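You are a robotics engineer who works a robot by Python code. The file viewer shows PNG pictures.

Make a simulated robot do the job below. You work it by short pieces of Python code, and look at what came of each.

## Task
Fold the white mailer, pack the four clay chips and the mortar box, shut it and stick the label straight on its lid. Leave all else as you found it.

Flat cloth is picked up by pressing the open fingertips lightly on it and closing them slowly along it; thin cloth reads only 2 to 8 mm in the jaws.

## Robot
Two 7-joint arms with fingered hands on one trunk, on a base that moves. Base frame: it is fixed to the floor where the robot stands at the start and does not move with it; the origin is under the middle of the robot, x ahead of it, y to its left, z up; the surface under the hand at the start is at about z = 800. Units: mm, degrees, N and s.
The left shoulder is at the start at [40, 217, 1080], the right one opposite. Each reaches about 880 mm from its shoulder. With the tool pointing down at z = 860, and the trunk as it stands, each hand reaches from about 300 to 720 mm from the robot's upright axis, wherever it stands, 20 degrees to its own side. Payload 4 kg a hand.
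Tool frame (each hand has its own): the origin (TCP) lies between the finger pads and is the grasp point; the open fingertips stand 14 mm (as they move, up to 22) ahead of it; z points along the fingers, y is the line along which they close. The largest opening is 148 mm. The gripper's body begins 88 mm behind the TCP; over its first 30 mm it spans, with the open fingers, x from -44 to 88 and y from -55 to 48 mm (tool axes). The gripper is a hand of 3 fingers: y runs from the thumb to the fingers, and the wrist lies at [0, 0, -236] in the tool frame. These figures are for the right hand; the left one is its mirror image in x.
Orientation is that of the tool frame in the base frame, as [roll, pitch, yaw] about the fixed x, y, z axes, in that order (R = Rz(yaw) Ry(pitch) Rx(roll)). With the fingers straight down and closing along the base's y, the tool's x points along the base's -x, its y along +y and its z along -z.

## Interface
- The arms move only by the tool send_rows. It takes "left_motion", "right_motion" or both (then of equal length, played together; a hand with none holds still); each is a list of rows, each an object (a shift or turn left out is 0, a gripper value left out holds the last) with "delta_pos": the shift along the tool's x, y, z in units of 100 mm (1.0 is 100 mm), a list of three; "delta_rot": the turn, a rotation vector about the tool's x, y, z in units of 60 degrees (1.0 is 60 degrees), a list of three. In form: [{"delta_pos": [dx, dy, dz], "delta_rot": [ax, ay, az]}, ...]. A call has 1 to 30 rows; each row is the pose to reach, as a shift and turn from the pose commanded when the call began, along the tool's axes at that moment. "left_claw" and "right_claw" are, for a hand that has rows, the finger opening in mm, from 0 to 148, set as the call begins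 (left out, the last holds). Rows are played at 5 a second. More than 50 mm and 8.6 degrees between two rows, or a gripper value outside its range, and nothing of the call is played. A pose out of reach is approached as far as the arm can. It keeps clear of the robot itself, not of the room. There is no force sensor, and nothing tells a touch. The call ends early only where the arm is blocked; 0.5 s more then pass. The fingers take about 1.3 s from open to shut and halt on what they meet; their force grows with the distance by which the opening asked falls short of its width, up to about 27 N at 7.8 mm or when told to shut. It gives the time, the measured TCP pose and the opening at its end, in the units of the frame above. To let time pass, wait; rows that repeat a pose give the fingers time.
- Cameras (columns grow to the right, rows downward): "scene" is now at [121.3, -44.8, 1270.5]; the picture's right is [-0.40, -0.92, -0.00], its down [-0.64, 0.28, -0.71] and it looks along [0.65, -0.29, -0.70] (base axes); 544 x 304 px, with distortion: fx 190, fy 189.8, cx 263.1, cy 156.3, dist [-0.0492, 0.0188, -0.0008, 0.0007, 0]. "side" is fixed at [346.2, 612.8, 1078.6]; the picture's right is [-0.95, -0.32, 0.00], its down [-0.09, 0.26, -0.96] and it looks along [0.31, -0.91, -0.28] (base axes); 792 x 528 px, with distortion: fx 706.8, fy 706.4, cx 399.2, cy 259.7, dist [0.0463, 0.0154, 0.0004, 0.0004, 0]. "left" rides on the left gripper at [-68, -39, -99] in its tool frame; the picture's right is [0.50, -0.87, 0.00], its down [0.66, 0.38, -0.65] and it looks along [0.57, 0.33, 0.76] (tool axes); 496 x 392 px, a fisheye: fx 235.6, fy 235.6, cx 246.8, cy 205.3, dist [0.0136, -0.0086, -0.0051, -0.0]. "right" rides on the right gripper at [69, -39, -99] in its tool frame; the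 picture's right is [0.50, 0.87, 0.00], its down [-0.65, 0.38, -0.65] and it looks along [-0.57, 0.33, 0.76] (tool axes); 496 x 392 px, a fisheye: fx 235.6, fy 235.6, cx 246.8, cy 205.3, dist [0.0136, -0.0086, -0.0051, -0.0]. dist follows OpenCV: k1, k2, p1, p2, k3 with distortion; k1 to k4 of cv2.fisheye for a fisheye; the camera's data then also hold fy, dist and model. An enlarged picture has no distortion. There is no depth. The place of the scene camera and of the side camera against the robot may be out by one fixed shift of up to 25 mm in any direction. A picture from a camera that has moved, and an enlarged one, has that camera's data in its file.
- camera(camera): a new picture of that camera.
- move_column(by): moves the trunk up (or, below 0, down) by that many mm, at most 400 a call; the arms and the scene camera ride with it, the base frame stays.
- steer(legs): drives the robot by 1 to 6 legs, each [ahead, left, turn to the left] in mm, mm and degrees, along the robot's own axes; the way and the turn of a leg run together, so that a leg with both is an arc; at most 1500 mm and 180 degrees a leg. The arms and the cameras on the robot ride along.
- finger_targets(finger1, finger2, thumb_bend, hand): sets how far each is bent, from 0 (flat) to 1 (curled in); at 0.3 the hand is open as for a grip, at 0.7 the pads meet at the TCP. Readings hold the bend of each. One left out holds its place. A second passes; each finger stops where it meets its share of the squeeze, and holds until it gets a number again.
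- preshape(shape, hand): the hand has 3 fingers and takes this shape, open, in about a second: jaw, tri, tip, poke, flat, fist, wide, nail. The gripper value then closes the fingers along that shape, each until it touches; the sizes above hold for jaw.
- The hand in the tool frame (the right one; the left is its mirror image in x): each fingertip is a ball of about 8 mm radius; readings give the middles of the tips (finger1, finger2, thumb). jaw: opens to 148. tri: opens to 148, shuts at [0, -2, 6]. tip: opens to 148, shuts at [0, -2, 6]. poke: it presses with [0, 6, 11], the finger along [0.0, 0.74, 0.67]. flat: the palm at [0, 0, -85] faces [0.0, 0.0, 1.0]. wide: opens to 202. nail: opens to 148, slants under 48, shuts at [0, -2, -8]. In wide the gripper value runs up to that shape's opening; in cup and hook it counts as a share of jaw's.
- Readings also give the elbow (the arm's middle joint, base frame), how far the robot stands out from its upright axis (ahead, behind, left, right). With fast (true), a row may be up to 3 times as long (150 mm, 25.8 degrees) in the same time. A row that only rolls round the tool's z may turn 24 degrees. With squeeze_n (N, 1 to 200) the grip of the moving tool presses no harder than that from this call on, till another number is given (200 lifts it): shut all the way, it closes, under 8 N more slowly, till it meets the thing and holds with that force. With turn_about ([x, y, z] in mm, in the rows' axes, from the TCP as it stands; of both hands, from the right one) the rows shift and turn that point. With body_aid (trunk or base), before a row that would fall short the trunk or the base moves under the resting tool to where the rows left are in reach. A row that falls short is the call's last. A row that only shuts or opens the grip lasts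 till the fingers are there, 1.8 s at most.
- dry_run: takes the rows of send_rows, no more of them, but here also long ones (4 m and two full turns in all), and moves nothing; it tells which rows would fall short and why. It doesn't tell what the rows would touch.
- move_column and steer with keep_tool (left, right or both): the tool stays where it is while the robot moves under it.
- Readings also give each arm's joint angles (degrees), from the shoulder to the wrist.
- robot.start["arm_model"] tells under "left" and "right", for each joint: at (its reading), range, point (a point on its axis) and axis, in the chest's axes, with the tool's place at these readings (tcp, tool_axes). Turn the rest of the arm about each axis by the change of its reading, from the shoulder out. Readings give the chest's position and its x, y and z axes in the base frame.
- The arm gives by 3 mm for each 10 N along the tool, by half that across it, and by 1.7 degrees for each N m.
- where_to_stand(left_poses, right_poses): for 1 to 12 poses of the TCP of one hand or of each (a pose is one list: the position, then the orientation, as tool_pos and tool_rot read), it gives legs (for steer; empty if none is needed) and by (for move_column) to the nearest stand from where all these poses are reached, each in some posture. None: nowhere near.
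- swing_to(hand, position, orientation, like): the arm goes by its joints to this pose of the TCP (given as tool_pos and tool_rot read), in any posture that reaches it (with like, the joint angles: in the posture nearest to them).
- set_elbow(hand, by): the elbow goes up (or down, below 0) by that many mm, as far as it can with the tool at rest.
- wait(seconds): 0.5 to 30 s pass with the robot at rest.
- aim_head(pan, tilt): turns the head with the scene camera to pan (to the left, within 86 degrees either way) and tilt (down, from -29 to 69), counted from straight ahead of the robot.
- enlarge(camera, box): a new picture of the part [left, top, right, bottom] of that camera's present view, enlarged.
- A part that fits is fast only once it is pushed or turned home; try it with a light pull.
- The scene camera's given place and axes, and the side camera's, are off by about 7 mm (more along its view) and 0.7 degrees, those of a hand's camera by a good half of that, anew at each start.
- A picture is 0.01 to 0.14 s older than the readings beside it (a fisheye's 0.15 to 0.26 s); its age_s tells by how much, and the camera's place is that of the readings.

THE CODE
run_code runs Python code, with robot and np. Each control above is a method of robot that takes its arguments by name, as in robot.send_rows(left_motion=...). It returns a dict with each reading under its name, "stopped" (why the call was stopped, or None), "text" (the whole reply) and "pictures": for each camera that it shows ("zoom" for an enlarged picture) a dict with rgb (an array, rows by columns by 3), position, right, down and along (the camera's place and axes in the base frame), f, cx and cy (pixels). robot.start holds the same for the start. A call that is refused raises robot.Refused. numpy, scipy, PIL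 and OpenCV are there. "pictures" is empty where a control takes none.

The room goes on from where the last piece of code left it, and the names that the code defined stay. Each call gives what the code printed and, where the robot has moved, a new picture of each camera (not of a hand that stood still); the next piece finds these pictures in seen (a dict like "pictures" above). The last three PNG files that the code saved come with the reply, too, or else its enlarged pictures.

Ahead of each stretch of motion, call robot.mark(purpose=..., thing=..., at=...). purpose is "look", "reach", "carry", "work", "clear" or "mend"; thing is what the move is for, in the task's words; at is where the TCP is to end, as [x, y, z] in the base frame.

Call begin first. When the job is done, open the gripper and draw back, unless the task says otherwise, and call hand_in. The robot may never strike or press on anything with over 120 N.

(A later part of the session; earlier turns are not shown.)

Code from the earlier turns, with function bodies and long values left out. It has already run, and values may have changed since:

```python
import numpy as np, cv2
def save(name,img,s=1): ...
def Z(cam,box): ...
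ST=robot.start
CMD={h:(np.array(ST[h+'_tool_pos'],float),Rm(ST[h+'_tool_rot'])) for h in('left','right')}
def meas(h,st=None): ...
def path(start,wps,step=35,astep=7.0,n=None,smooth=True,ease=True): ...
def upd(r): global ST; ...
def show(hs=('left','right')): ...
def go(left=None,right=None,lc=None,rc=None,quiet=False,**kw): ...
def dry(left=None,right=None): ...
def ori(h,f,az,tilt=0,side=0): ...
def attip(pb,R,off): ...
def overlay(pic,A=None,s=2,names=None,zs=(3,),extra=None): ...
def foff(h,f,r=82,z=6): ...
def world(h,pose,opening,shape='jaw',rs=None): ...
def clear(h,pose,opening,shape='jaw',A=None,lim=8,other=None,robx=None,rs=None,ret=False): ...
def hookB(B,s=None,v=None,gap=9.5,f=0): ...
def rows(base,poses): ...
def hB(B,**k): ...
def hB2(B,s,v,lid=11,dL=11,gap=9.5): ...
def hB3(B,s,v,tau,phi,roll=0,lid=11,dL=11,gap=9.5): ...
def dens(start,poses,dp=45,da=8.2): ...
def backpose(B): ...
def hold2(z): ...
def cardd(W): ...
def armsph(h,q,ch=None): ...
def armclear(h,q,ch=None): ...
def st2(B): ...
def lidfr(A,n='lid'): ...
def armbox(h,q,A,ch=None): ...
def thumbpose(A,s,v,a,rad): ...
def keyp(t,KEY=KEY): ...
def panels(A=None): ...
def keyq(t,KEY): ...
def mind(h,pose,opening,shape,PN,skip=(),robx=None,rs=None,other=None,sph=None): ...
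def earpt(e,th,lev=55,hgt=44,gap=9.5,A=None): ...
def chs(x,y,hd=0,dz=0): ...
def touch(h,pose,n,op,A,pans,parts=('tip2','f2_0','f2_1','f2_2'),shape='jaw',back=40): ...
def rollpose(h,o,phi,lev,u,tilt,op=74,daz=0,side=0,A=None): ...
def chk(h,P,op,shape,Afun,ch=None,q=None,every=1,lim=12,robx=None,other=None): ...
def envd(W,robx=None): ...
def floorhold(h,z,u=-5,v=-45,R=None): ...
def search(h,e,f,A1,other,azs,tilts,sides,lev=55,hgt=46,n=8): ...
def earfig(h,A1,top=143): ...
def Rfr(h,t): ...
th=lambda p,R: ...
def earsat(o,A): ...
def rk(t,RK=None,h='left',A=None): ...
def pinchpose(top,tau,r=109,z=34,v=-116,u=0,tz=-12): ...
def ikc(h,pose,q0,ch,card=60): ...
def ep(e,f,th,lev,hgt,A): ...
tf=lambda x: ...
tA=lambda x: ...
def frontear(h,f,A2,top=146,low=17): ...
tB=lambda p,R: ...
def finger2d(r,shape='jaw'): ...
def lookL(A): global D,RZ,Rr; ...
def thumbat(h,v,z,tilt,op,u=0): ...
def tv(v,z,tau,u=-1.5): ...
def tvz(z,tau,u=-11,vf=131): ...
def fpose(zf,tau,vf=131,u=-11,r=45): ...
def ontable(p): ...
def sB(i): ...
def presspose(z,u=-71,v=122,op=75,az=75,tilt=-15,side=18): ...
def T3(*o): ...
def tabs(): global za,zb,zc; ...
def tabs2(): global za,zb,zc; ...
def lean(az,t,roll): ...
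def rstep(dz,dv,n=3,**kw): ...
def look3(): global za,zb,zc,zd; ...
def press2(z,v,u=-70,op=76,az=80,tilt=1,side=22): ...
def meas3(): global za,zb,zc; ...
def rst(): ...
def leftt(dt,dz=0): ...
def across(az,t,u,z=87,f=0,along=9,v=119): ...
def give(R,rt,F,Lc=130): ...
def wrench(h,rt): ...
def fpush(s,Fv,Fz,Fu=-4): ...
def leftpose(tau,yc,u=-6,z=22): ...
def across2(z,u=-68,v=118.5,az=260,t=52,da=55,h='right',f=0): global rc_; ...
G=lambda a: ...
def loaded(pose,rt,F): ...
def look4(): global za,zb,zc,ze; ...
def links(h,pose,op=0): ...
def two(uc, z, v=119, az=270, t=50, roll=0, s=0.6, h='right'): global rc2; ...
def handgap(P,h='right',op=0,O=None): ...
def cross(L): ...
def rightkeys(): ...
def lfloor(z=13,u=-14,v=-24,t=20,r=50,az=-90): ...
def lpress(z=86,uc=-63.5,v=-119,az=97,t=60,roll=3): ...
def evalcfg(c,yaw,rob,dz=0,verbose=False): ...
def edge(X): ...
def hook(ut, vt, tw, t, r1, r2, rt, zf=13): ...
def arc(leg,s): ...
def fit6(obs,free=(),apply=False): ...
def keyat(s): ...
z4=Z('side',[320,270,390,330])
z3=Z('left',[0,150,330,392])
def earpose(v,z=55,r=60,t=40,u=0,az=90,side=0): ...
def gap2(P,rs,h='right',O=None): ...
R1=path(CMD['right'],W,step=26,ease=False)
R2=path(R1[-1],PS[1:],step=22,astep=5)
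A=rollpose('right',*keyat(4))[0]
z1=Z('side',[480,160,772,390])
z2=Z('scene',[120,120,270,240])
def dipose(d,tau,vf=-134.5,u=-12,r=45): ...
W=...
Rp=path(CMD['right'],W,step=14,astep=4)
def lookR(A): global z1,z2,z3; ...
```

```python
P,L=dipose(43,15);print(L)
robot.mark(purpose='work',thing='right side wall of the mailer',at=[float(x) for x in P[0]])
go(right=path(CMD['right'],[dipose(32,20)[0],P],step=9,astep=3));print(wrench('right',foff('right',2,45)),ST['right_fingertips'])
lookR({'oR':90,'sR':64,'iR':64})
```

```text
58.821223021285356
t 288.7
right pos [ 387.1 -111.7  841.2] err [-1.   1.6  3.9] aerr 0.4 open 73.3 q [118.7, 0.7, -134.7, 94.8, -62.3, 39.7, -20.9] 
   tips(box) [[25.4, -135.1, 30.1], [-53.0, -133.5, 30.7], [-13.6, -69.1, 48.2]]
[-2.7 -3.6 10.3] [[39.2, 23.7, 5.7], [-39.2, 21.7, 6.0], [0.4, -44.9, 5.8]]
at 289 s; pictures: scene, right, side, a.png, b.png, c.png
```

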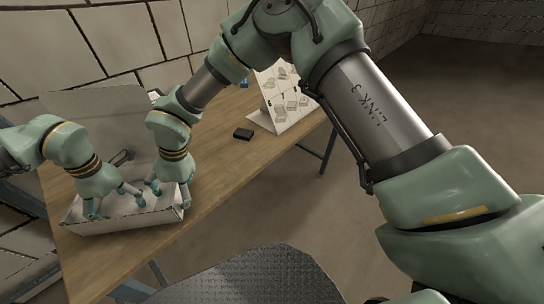

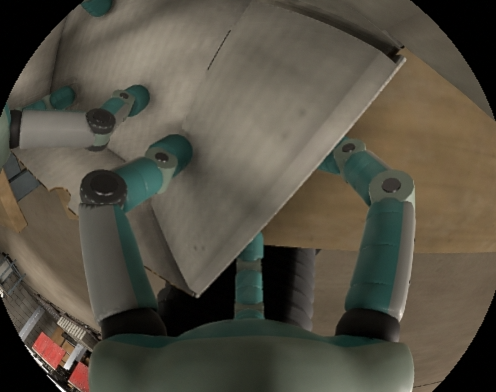

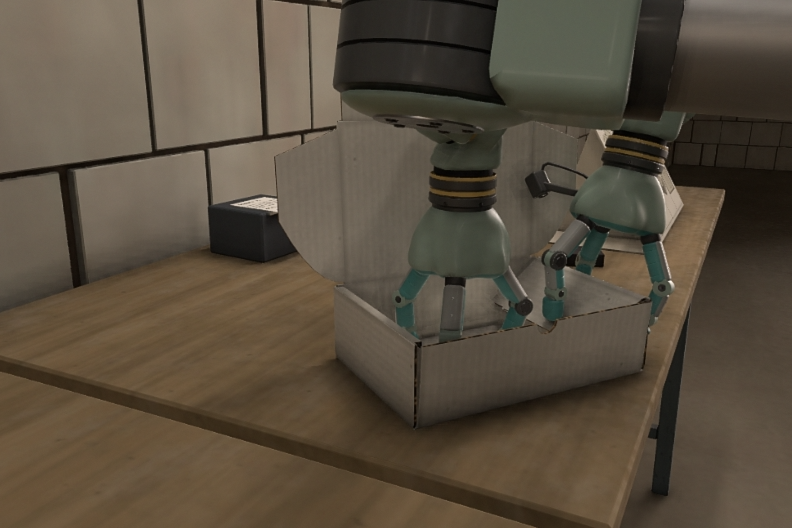

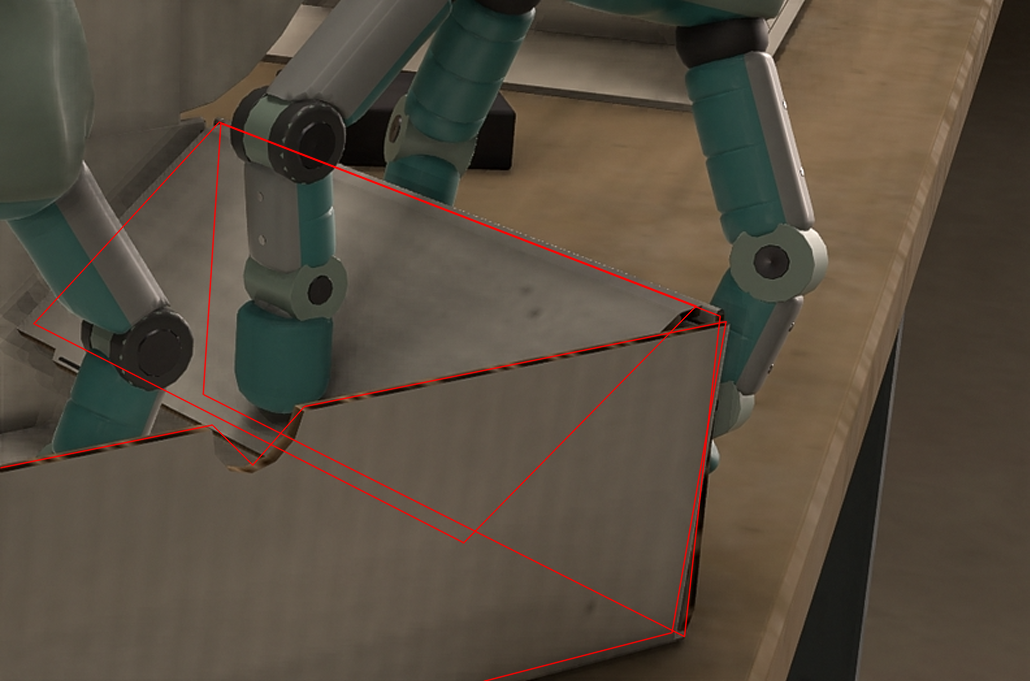

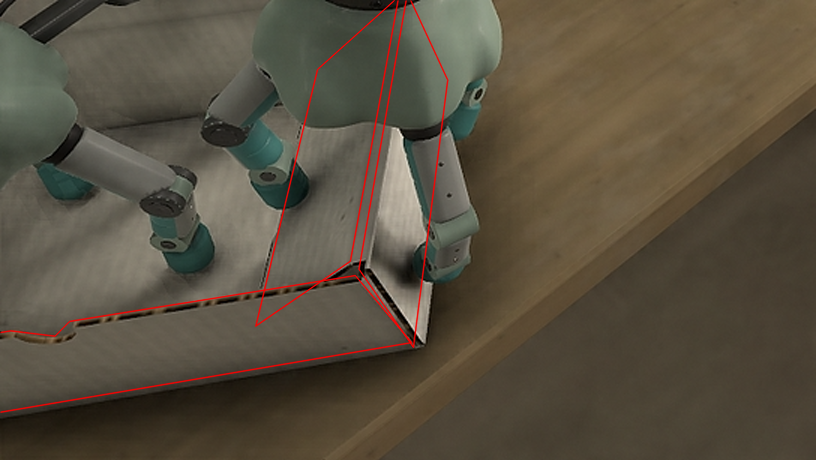

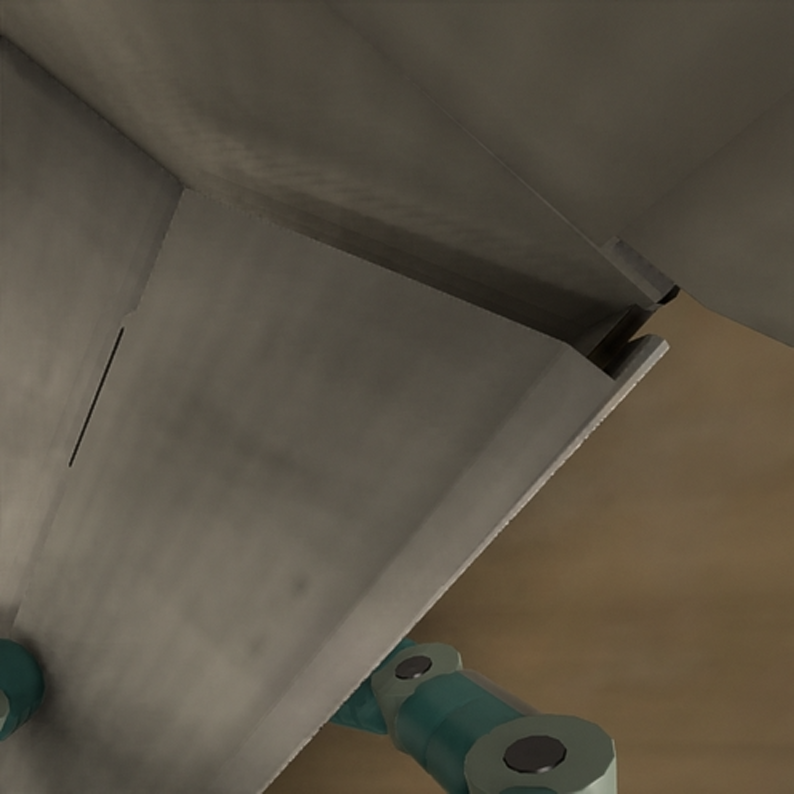

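```python
robot.mark(purpose='work',thing='right side wall of the mailer',at=[float(x) for x in CMD['right'][0]])
upd(robot.finger_targets(thumb_bend=0.61,hand='right'));show(['right']);print(wrench('right',foff('right',2,27)),ST['right_fingertips'],ST['right_bend'])
lookR({'oR':90,'sR':70,'iR':75})
```

```text
right pos [ 386.8 -110.4  839.8] err [-1.3  2.9  2.5] aerr 0.3 open 53.4 q [118.7, 0.5, -134.8, 94.7, -62.3, 39.8, -20.9] 
   tips(box) [[24.3, -134.4, 28.9], [-54.1, -132.8, 29.2], [-15.3, -79.3, 41.6]]
[-4.3 -0.1  6.3] [[39.2, 23.7, 5.7], [-39.2, 21.7, 6.0], [-0.2, -33.0, 7.9]] [0.5, 0.5, 0.58]
at 290 s; pictures: scene, right, side, a.png, b.png, c.png
```

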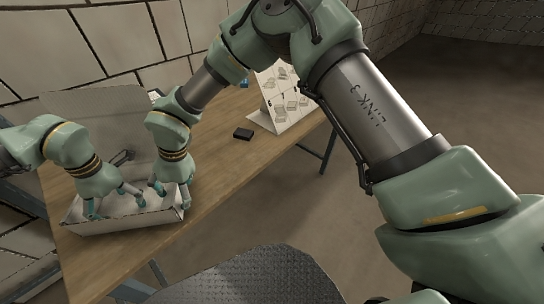

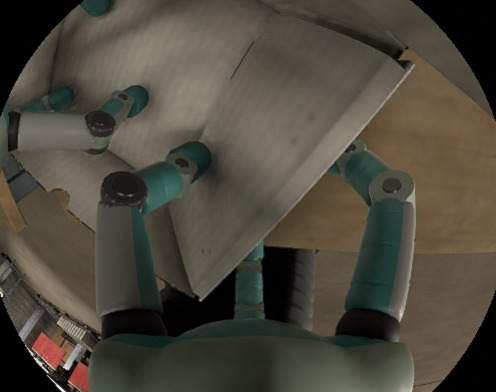

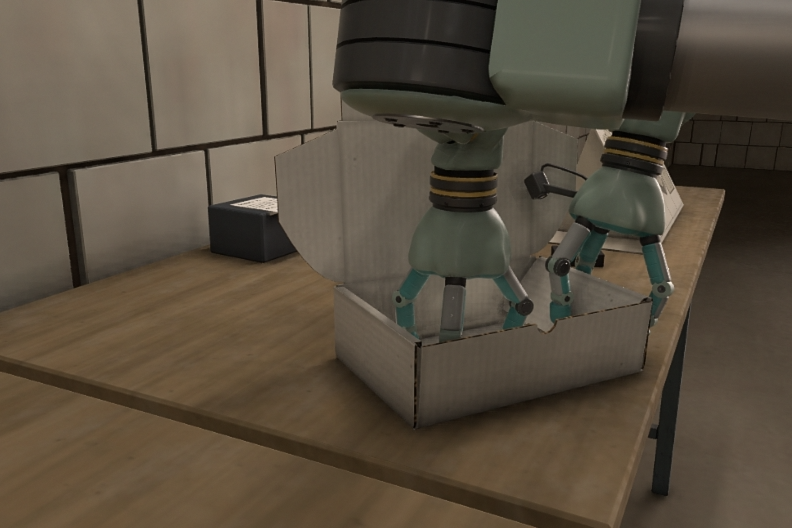

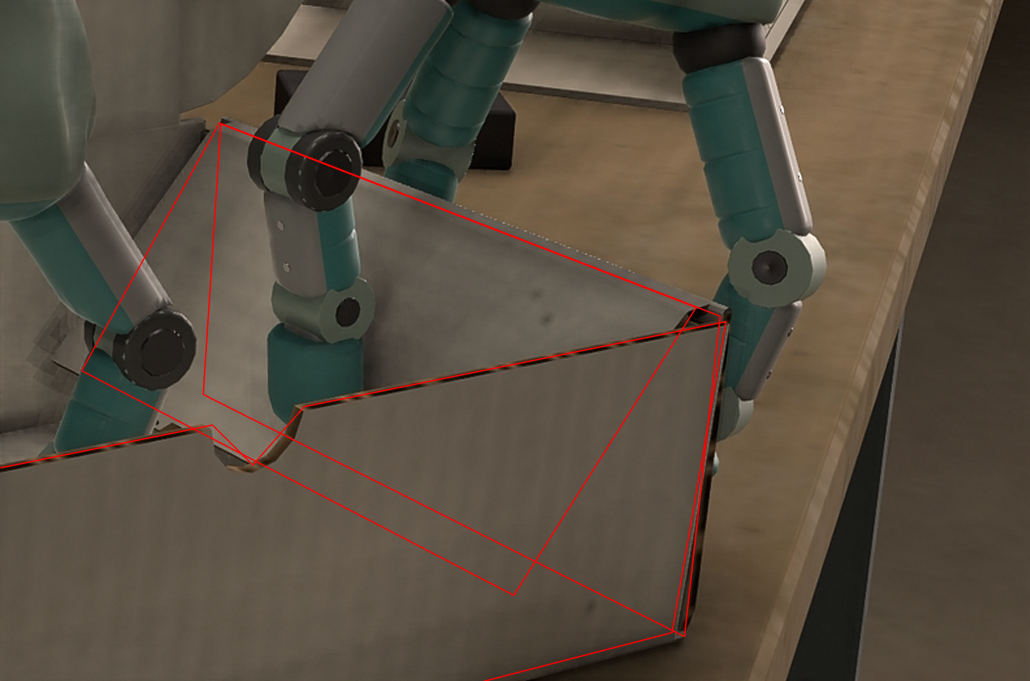

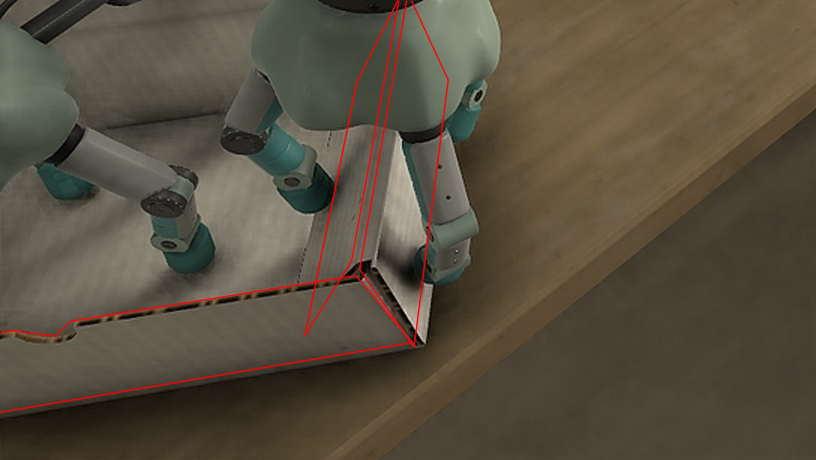

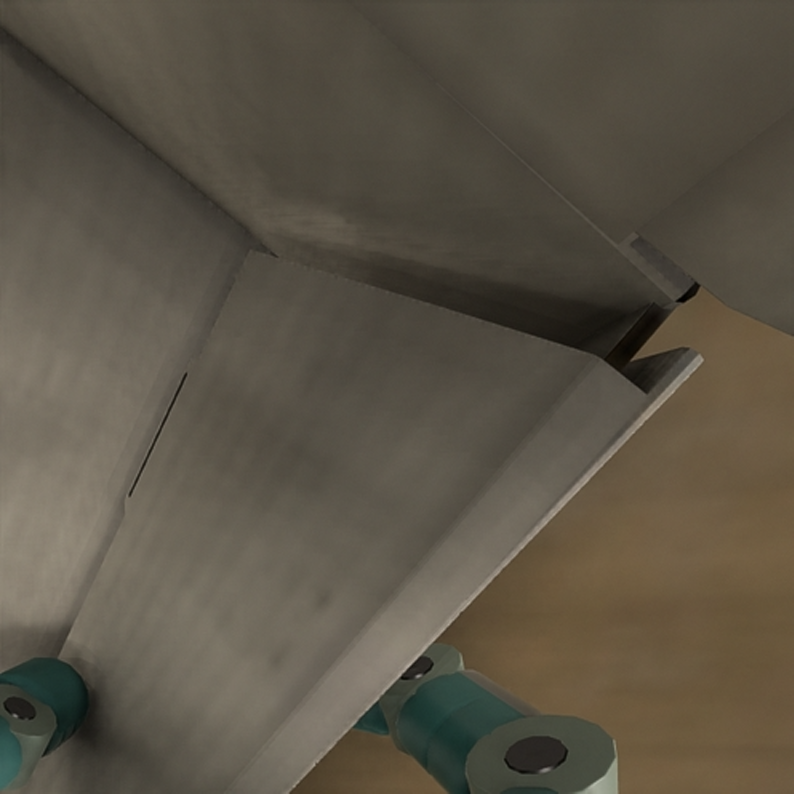

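```python
def rfp(zf,tau,vf=-132.5,u=-12,r=45): return attip([u,vf,zf],ori('right',2,90,-tau),[0,r/2,6])
P=rfp(21,12,-132.5)
robot.mark(purpose='work',thing='right side wall of the mailer',at=[float(x) for x in P[0]])
go(right=path(CMD['right'],[P],n=2));print(wrench('right',foff('right',2,33)),ST['right_fingertips'],ST['right_bend'])
upd(robot.finger_targets(thumb_bend=0.72,hand='right'));show(['right']);print(wrench('right',foff('right',2,20)),ST['right_fingertips'],ST['right_bend'])
lookR({'oR':90,'sR':70,'iR':90})
```

```text
t 290.8
right pos [ 387.2 -109.4  835.6] err [-2.7  2.   4.9] aerr 0.5 open 51.1 q [117.9, -1.4, -134.3, 92.4, -64.0, 44.0, -21.1] 
   tips(box) [[24.0, -133.9, 26.0], [-53.8, -133.5, 25.6], [-15.4, -81.7, 35.8]]
[-4.9 -5.3 14.8] [[39.2, 23.7, 5.7], [-38.6, 22.8, 6.0], [0.2, -29.7, 7.0]] [0.5, 0.5, 0.59]
right pos [ 388.3 -110.6  834.5] err [-1.6  0.8  3.8] aerr 0.4 open 43.4 q [117.8, -1.4, -134.3, 92.4, -64.1, 44.0, -21.0] 
   tips(box) [[25.9, -132.3, 24.5], [-52.5, -132.9, 24.8], [-13.7, -89.7, 31.5]]
[-2.6 -3.6 11.9] [[39.4, 22.1, 6.5], [-39.0, 22.0, 5.9], [0.2, -21.3, 8.4]] [0.5, 0.5, 0.66]
at 292 s; pictures: scene, right, side, a.png, b.png, c.png
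```

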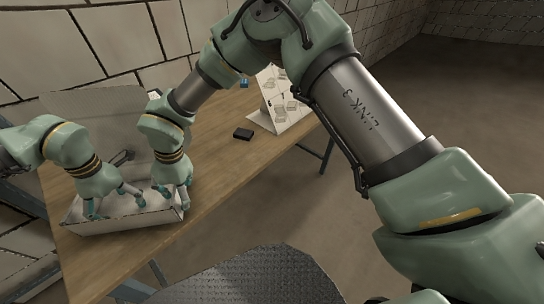

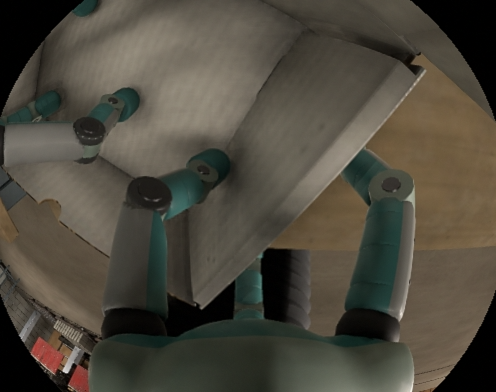

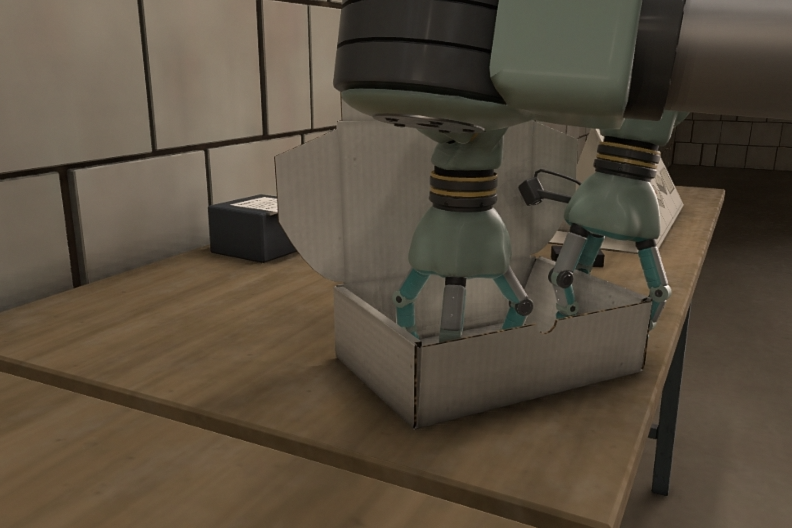

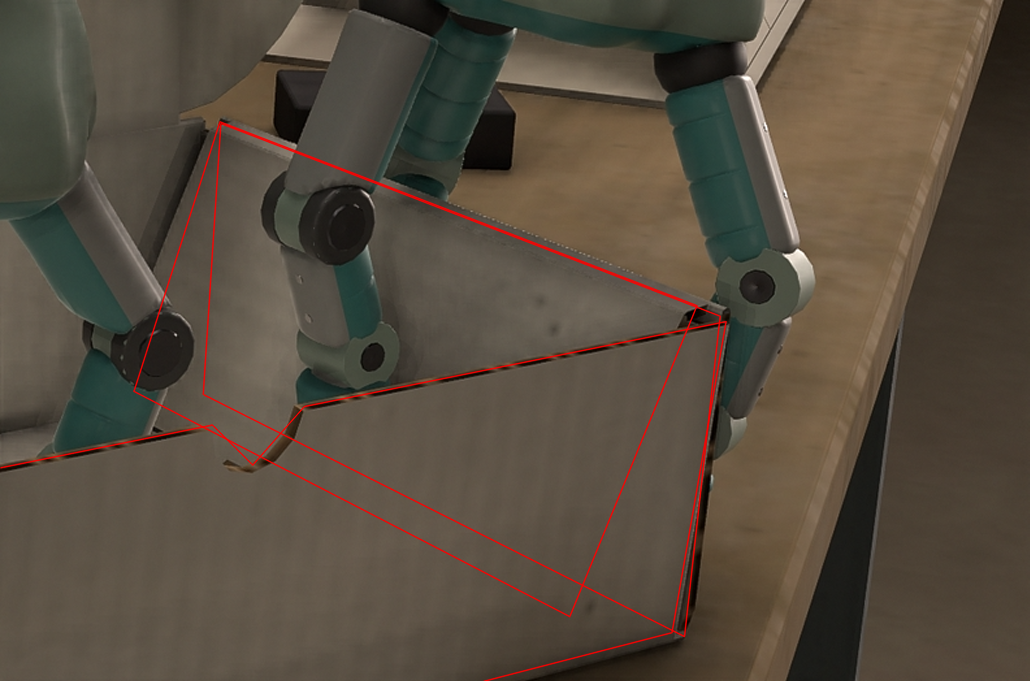

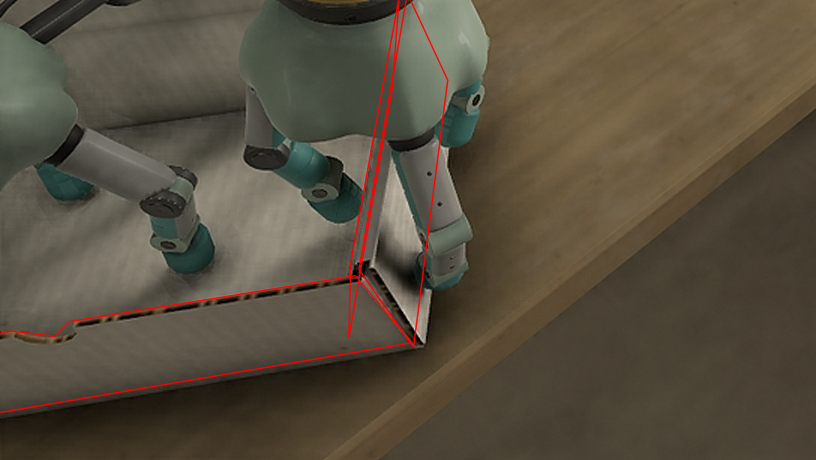

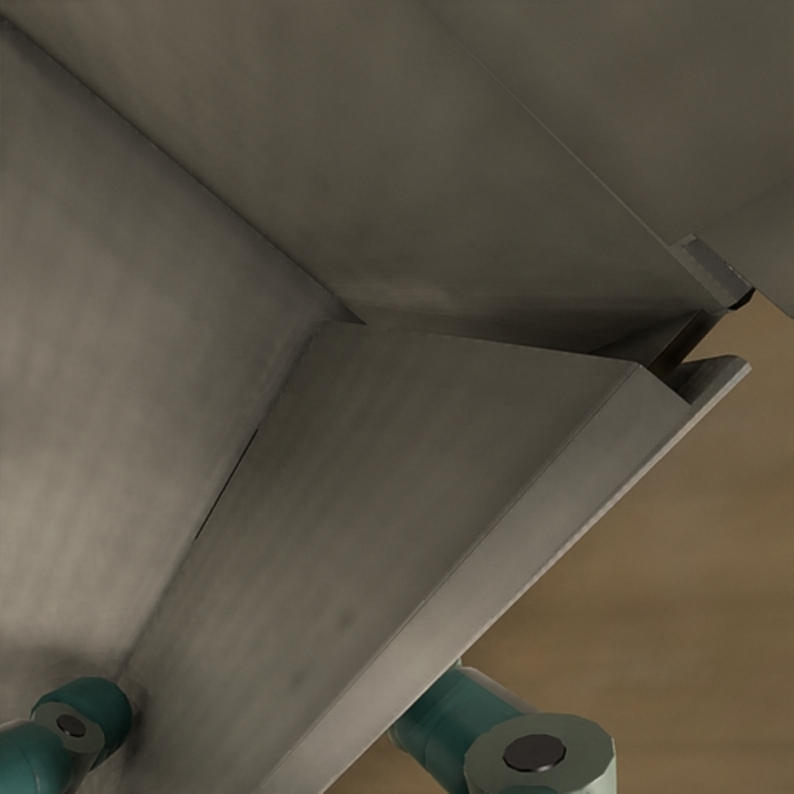

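```python
upd(robot.finger_targets(thumb_bend=0.85,hand='right'));show(['right']);print(ST['right_fingertips'],ST['right_bend'])
lookR({'oR':90,'sR':70,'iR':105})
```

```text
right pos [ 389.2 -108.5  834.8] err [-0.7  2.9  4.1] aerr 0.6 open 37.4 q [117.8, -1.6, -134.2, 92.1, -64.0, 44.1, -21.1] 
   tips(box) [[25.0, -132.2, 25.2], [-53.2, -132.0, 24.9], [-15.0, -98.2, 32.2]]
[[39.3, 24.1, 5.7], [-38.9, 23.2, 5.8], [-0.4, -11.0, 5.8]] [0.5, 0.5, 0.68]
at 293 s; pictures: scene, right, side, a.png, b.png, c.png
```

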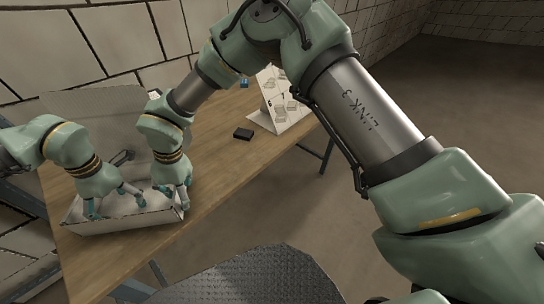

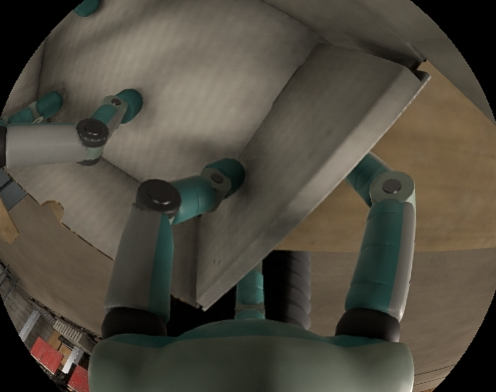

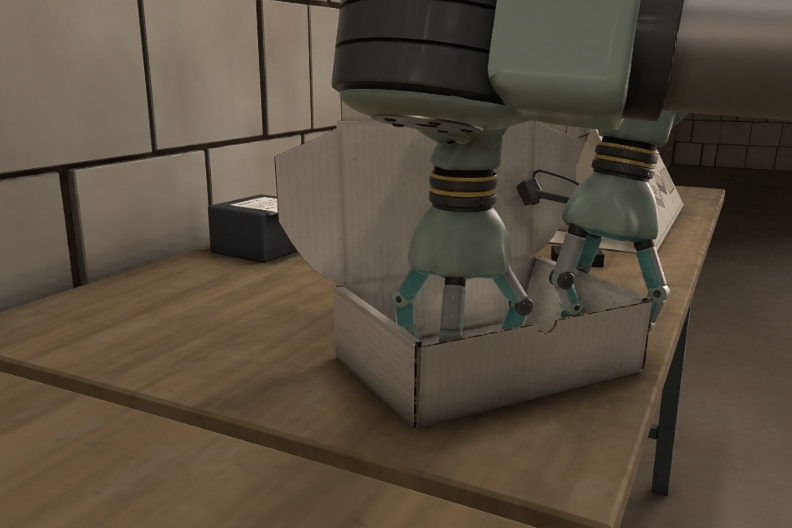

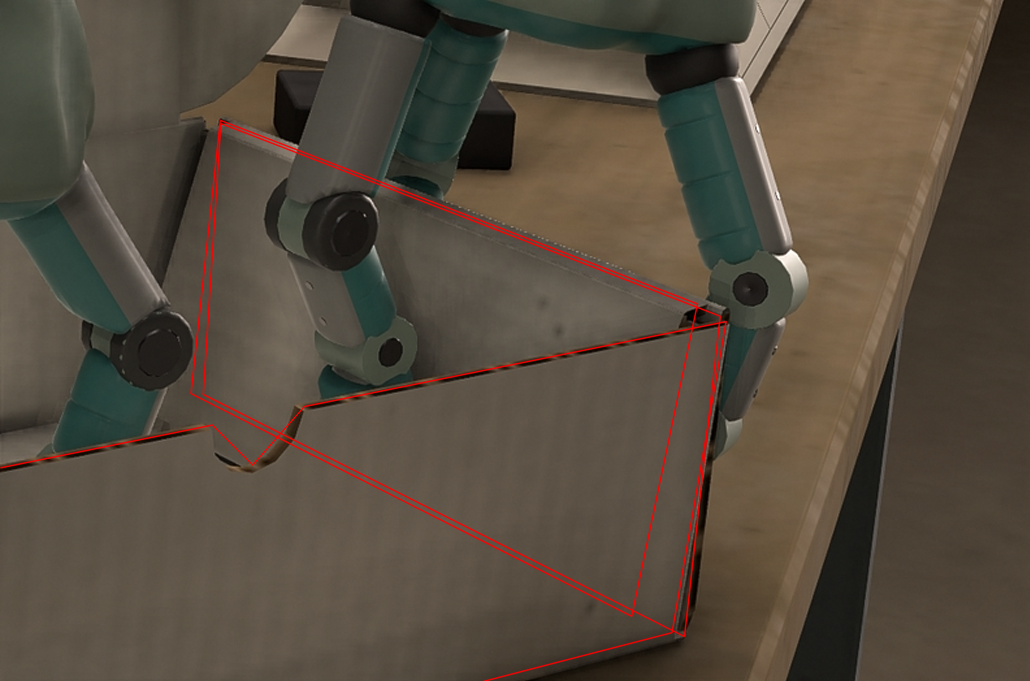

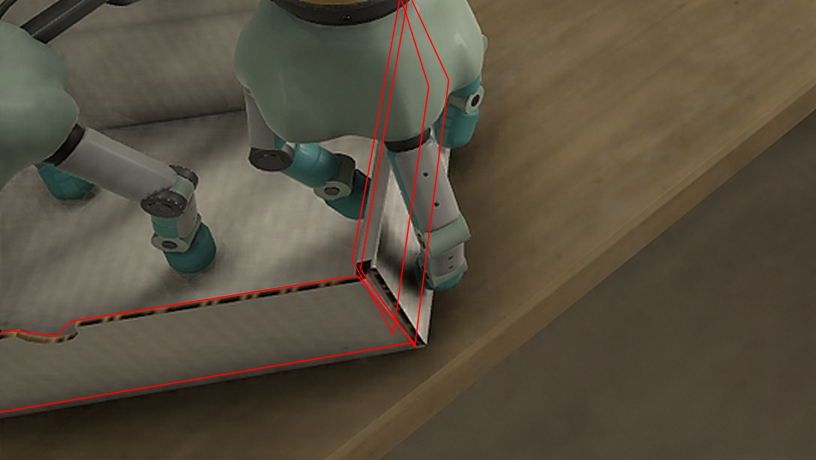

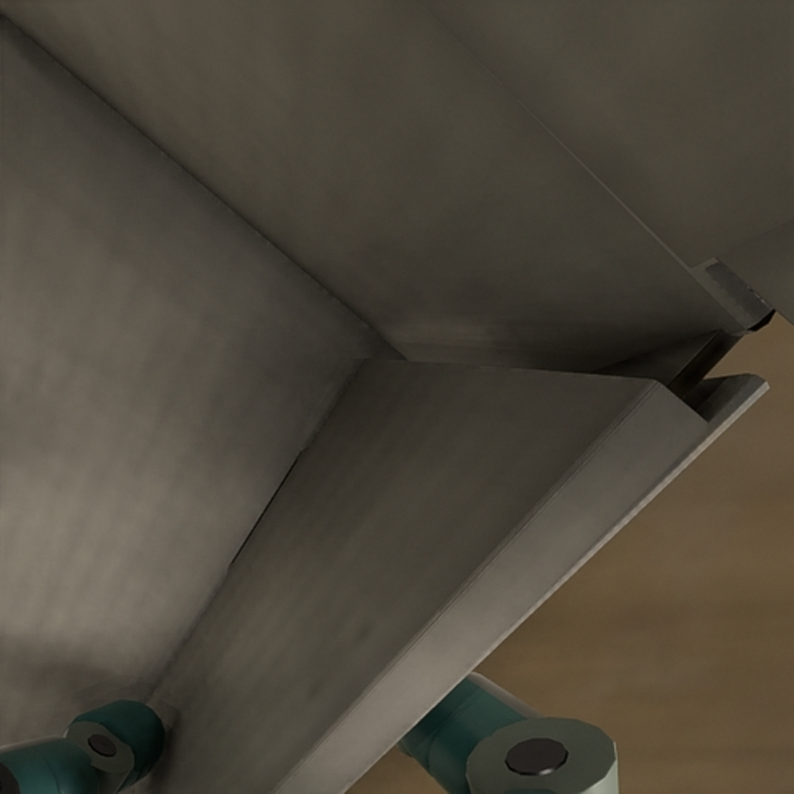

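```python
upd(robot.finger_targets(thumb_bend=0.86,hand='right'));show(['right']);print(ST['right_fingertips'],ST['right_bend'])
def lookR2(A):
    global z1,z2,z3,z4
    z1=Z('side',[620,280,670,320]);z4=Z('side',[515,240,565,280]);save('a.png',np.hstack([z4['rgb'],z1['rgb']]))
    z2=Z('right',[230,20,360,150]);save('b.png',overlay(z2,A,s=1.8,names=['slotR0','iR']))
    z3=Z('left',[400,50,496,190]);save('c.png',z3,1.6)
lookR2({'oR':90,'sR':70,'iR':108})
```

```text
right pos [ 389.4 -108.2  834.7] err [-0.5  3.2  4. ] aerr 0.6 open 37.0 q [117.8, -1.7, -134.2, 92.1, -64.0, 44.1, -21.1] 
   tips(box) [[25.0, -131.8, 25.1], [-52.9, -132.1, 24.2], [-15.1, -97.8, 32.1]]
[[39.3, 24.1, 5.7], [-38.6, 23.8, 6.3], [-0.4, -11.0, 5.8]] [0.5, 0.5, 0.68]
at 294 s; pictures: scene, side, a.png, b.png, c.png
```

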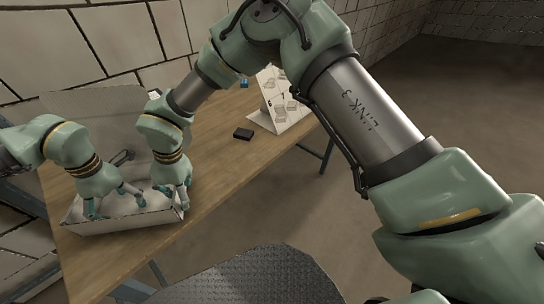

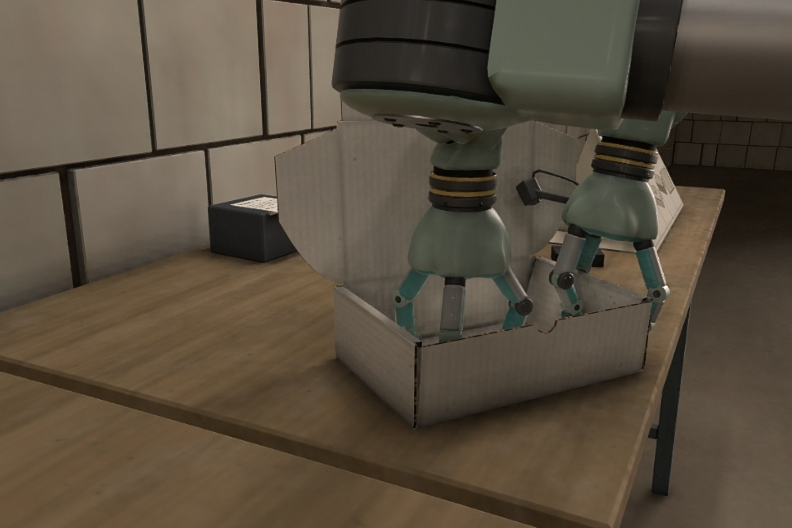

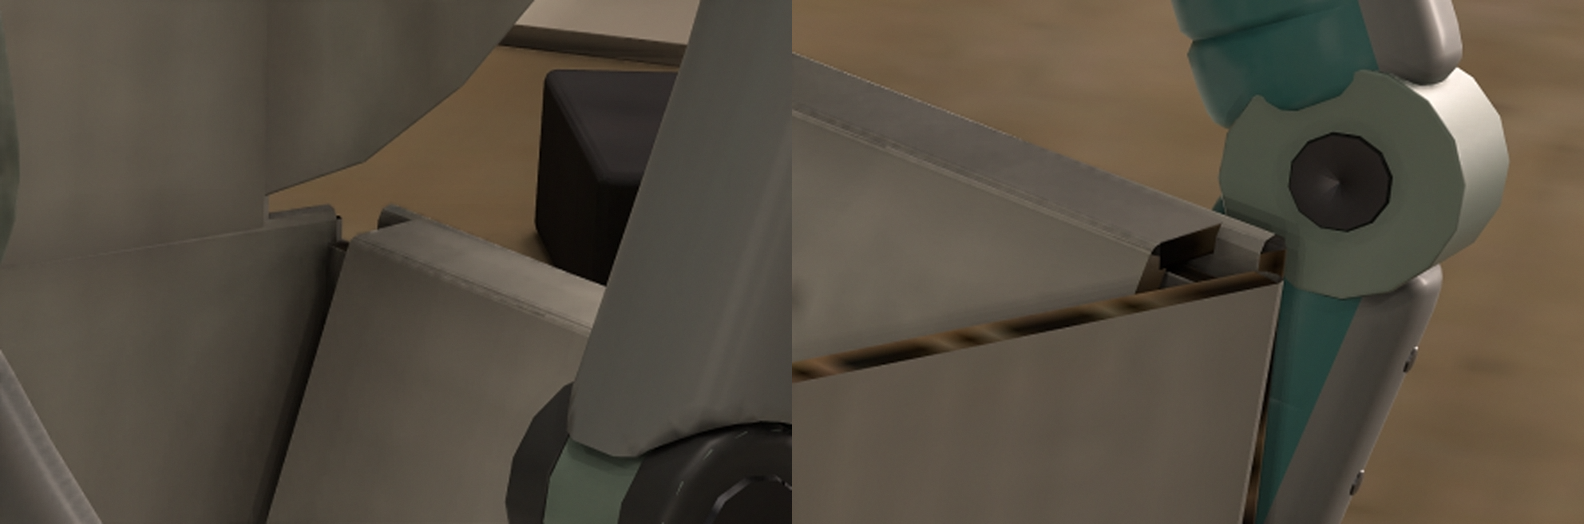

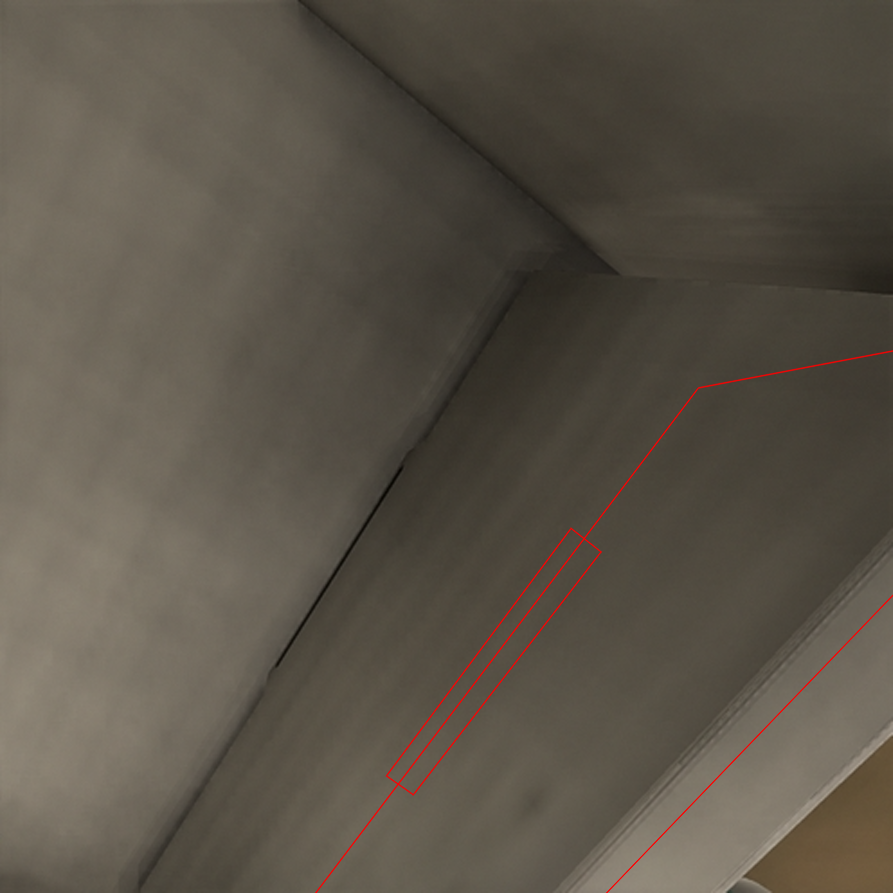

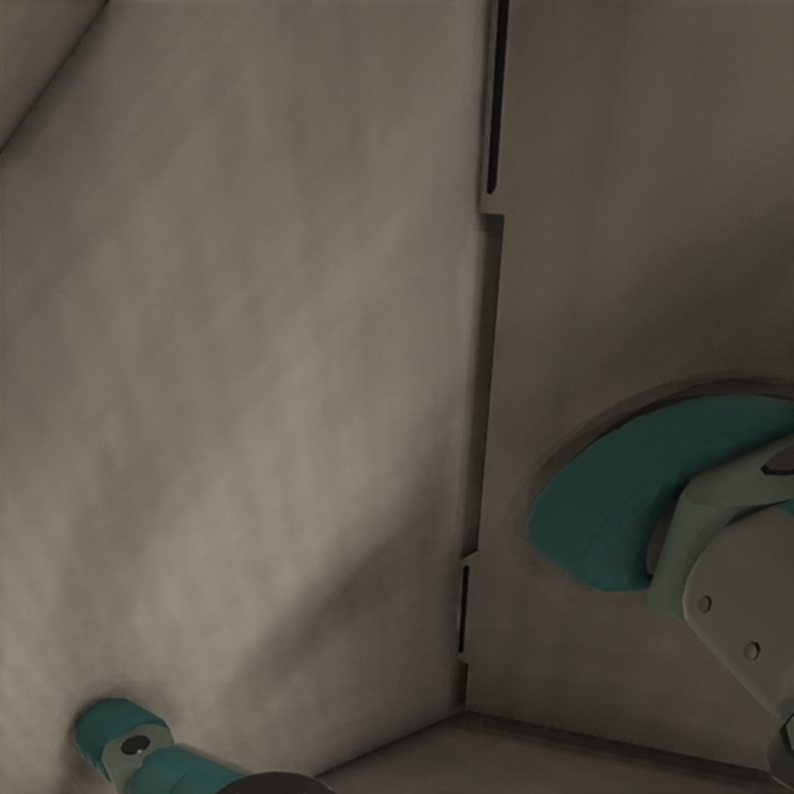

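```python
P=rfp(10.5,3,-132.5)
robot.mark(purpose='work',thing='right side wall of the mailer',at=[float(x) for x in P[0]])
upd(robot.finger_targets(thumb_bend=0.625,hand='right'));print(ST['right_fingertips'],ST['right_bend'])
go(right=path(CMD['right'],[P],n=3));print(wrench('right',foff('right',2,22)),ST['right_fingertips'],ST['right_bend'])
upd(robot.finger_targets(thumb_bend=0.86,hand='right'));show(['right']);print(ST['right_fingertips'],ST['right_bend'])
lookR2({'oR':90,'sR':70,'iR':108})
```

```text
[[38.7, 21.4, 6.4], [-38.9, 20.3, 6.8], [0.1, -28.8, 3.7]] [0.51, 0.51, 0.57]
t 296.1
right pos [ 388.2 -109.3  821.7] err [-2.7  1.1  4.8] aerr 0.2 open 47.5 q [114.3, -5.8, -131.9, 84.7, -69.8, 58.7, -24.0] 
   tips(box) [[22.9, -131.9, 14.7], [-53.1, -130.8, 15.1], [-14.6, -82.5, 20.3]]
[-3.8 -4.1 16.1] [[37.5, 20.9, 6.8], [-38.5, 19.7, 6.3], [0.1, -28.8, 3.7]] [0.51, 0.51, 0.57]
right pos [ 388.1 -109.4  821.7] err [-2.8  1.   4.8] aerr 0.2 open 43.0 q [114.3, -5.7, -131.9, 84.8, -69.9, 58.7, -23.9] 
   tips(box) [[22.9, -131.9, 14.7], [-53.1, -131.0, 15.1], [-14.8, -88.2, 16.2]]
[[37.5, 20.9, 6.8], [-38.5, 19.7, 6.3], [0.0, -23.0, 7.5]] [0.51, 0.51, 0.64]
at 297 s; pictures: scene, right, side, a.png, b.png, c.png
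```

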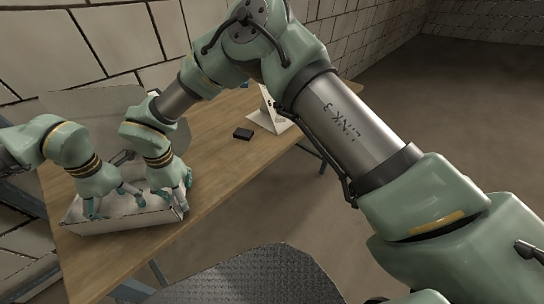

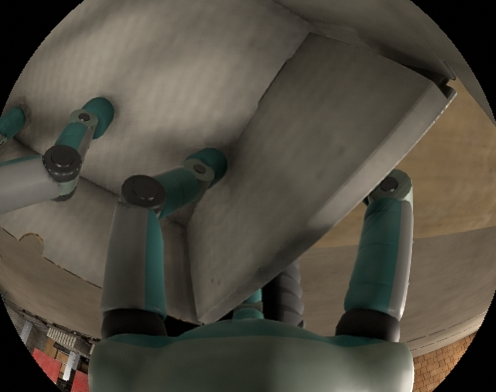

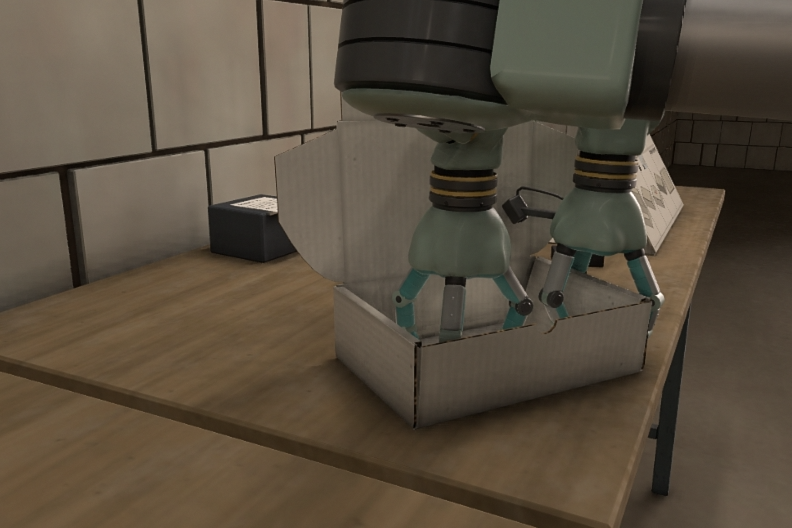

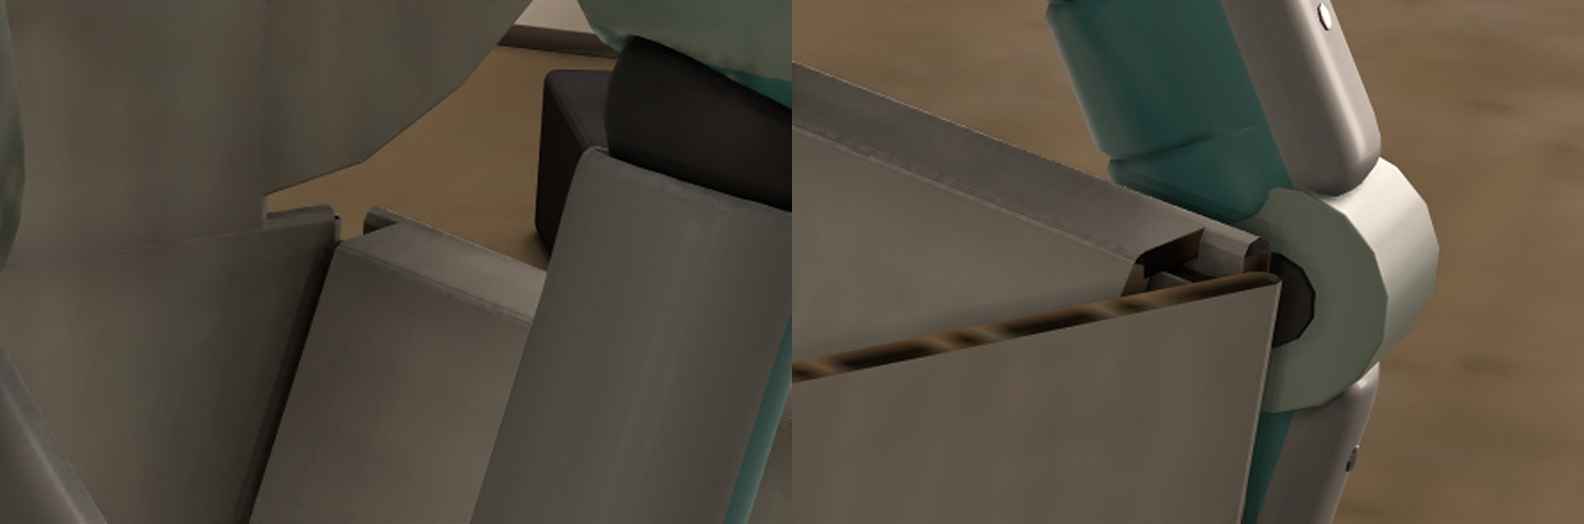

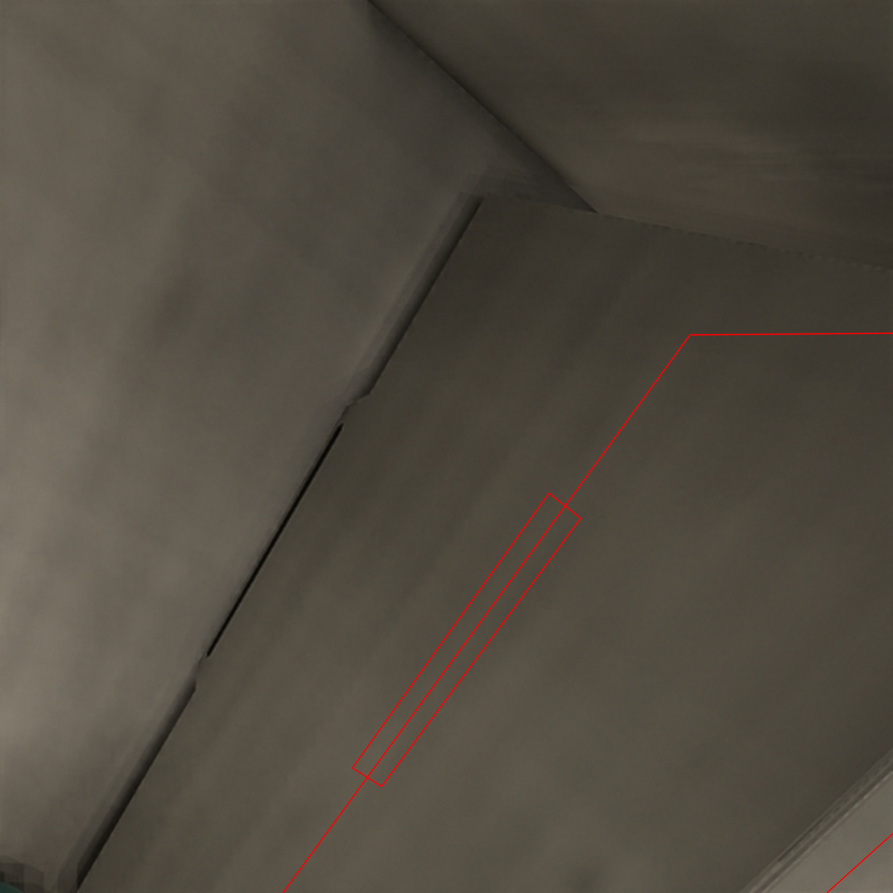

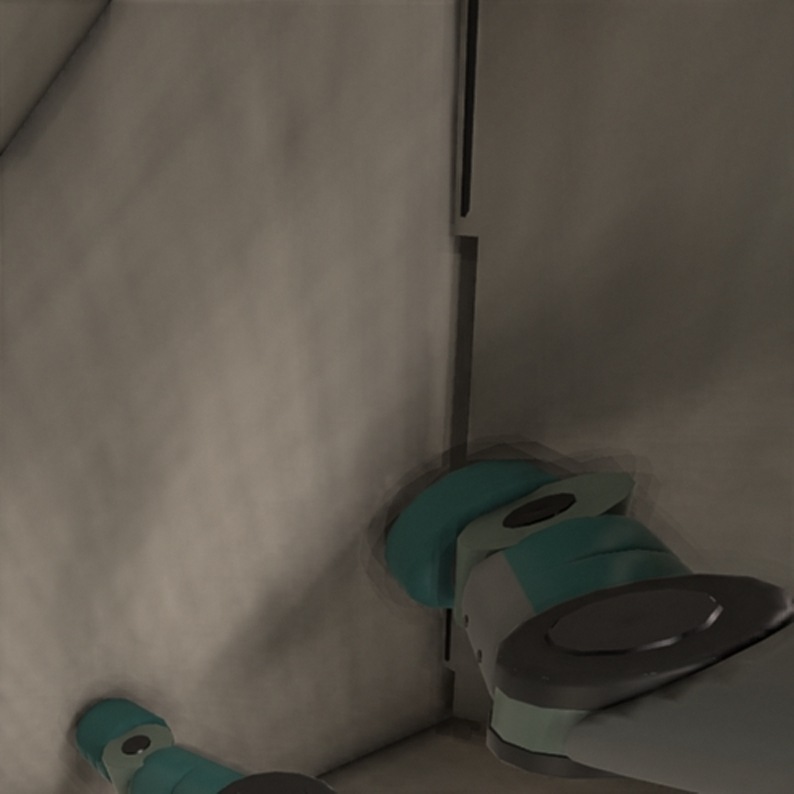

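```python
P=rfp(12,12,-133)
robot.mark(purpose='work',thing='right side wall of the mailer',at=[float(x) for x in P[0]])
go(right=path(CMD['right'],[P],n=4)+[P]);print(wrench('right',foff('right',2,15)),ST['right_fingertips'],ST['right_bend'])
lookR2({'oR':90,'sR':70,'iR':108})
```

```text
t 298.2
right pos [ 387.6 -109.9  824.8] err [-2.   1.9  3.1] aerr 0.4 open 43.0 q [114.4, 0.6, -130.6, 92.4, -72.4, 47.5, -17.3] 
   tips(box) [[23.4, -130.3, 15.3], [-53.1, -130.5, 15.3], [-15.0, -87.9, 21.5]]
[-3.9 -2.   9.4] [[38.0, 20.0, 6.5], [-38.5, 19.7, 6.3], [-0.2, -23.0, 9.0]] [0.51, 0.51, 0.64]
at 298 s; pictures: scene, right, side, a.png, b.png, c.png
```

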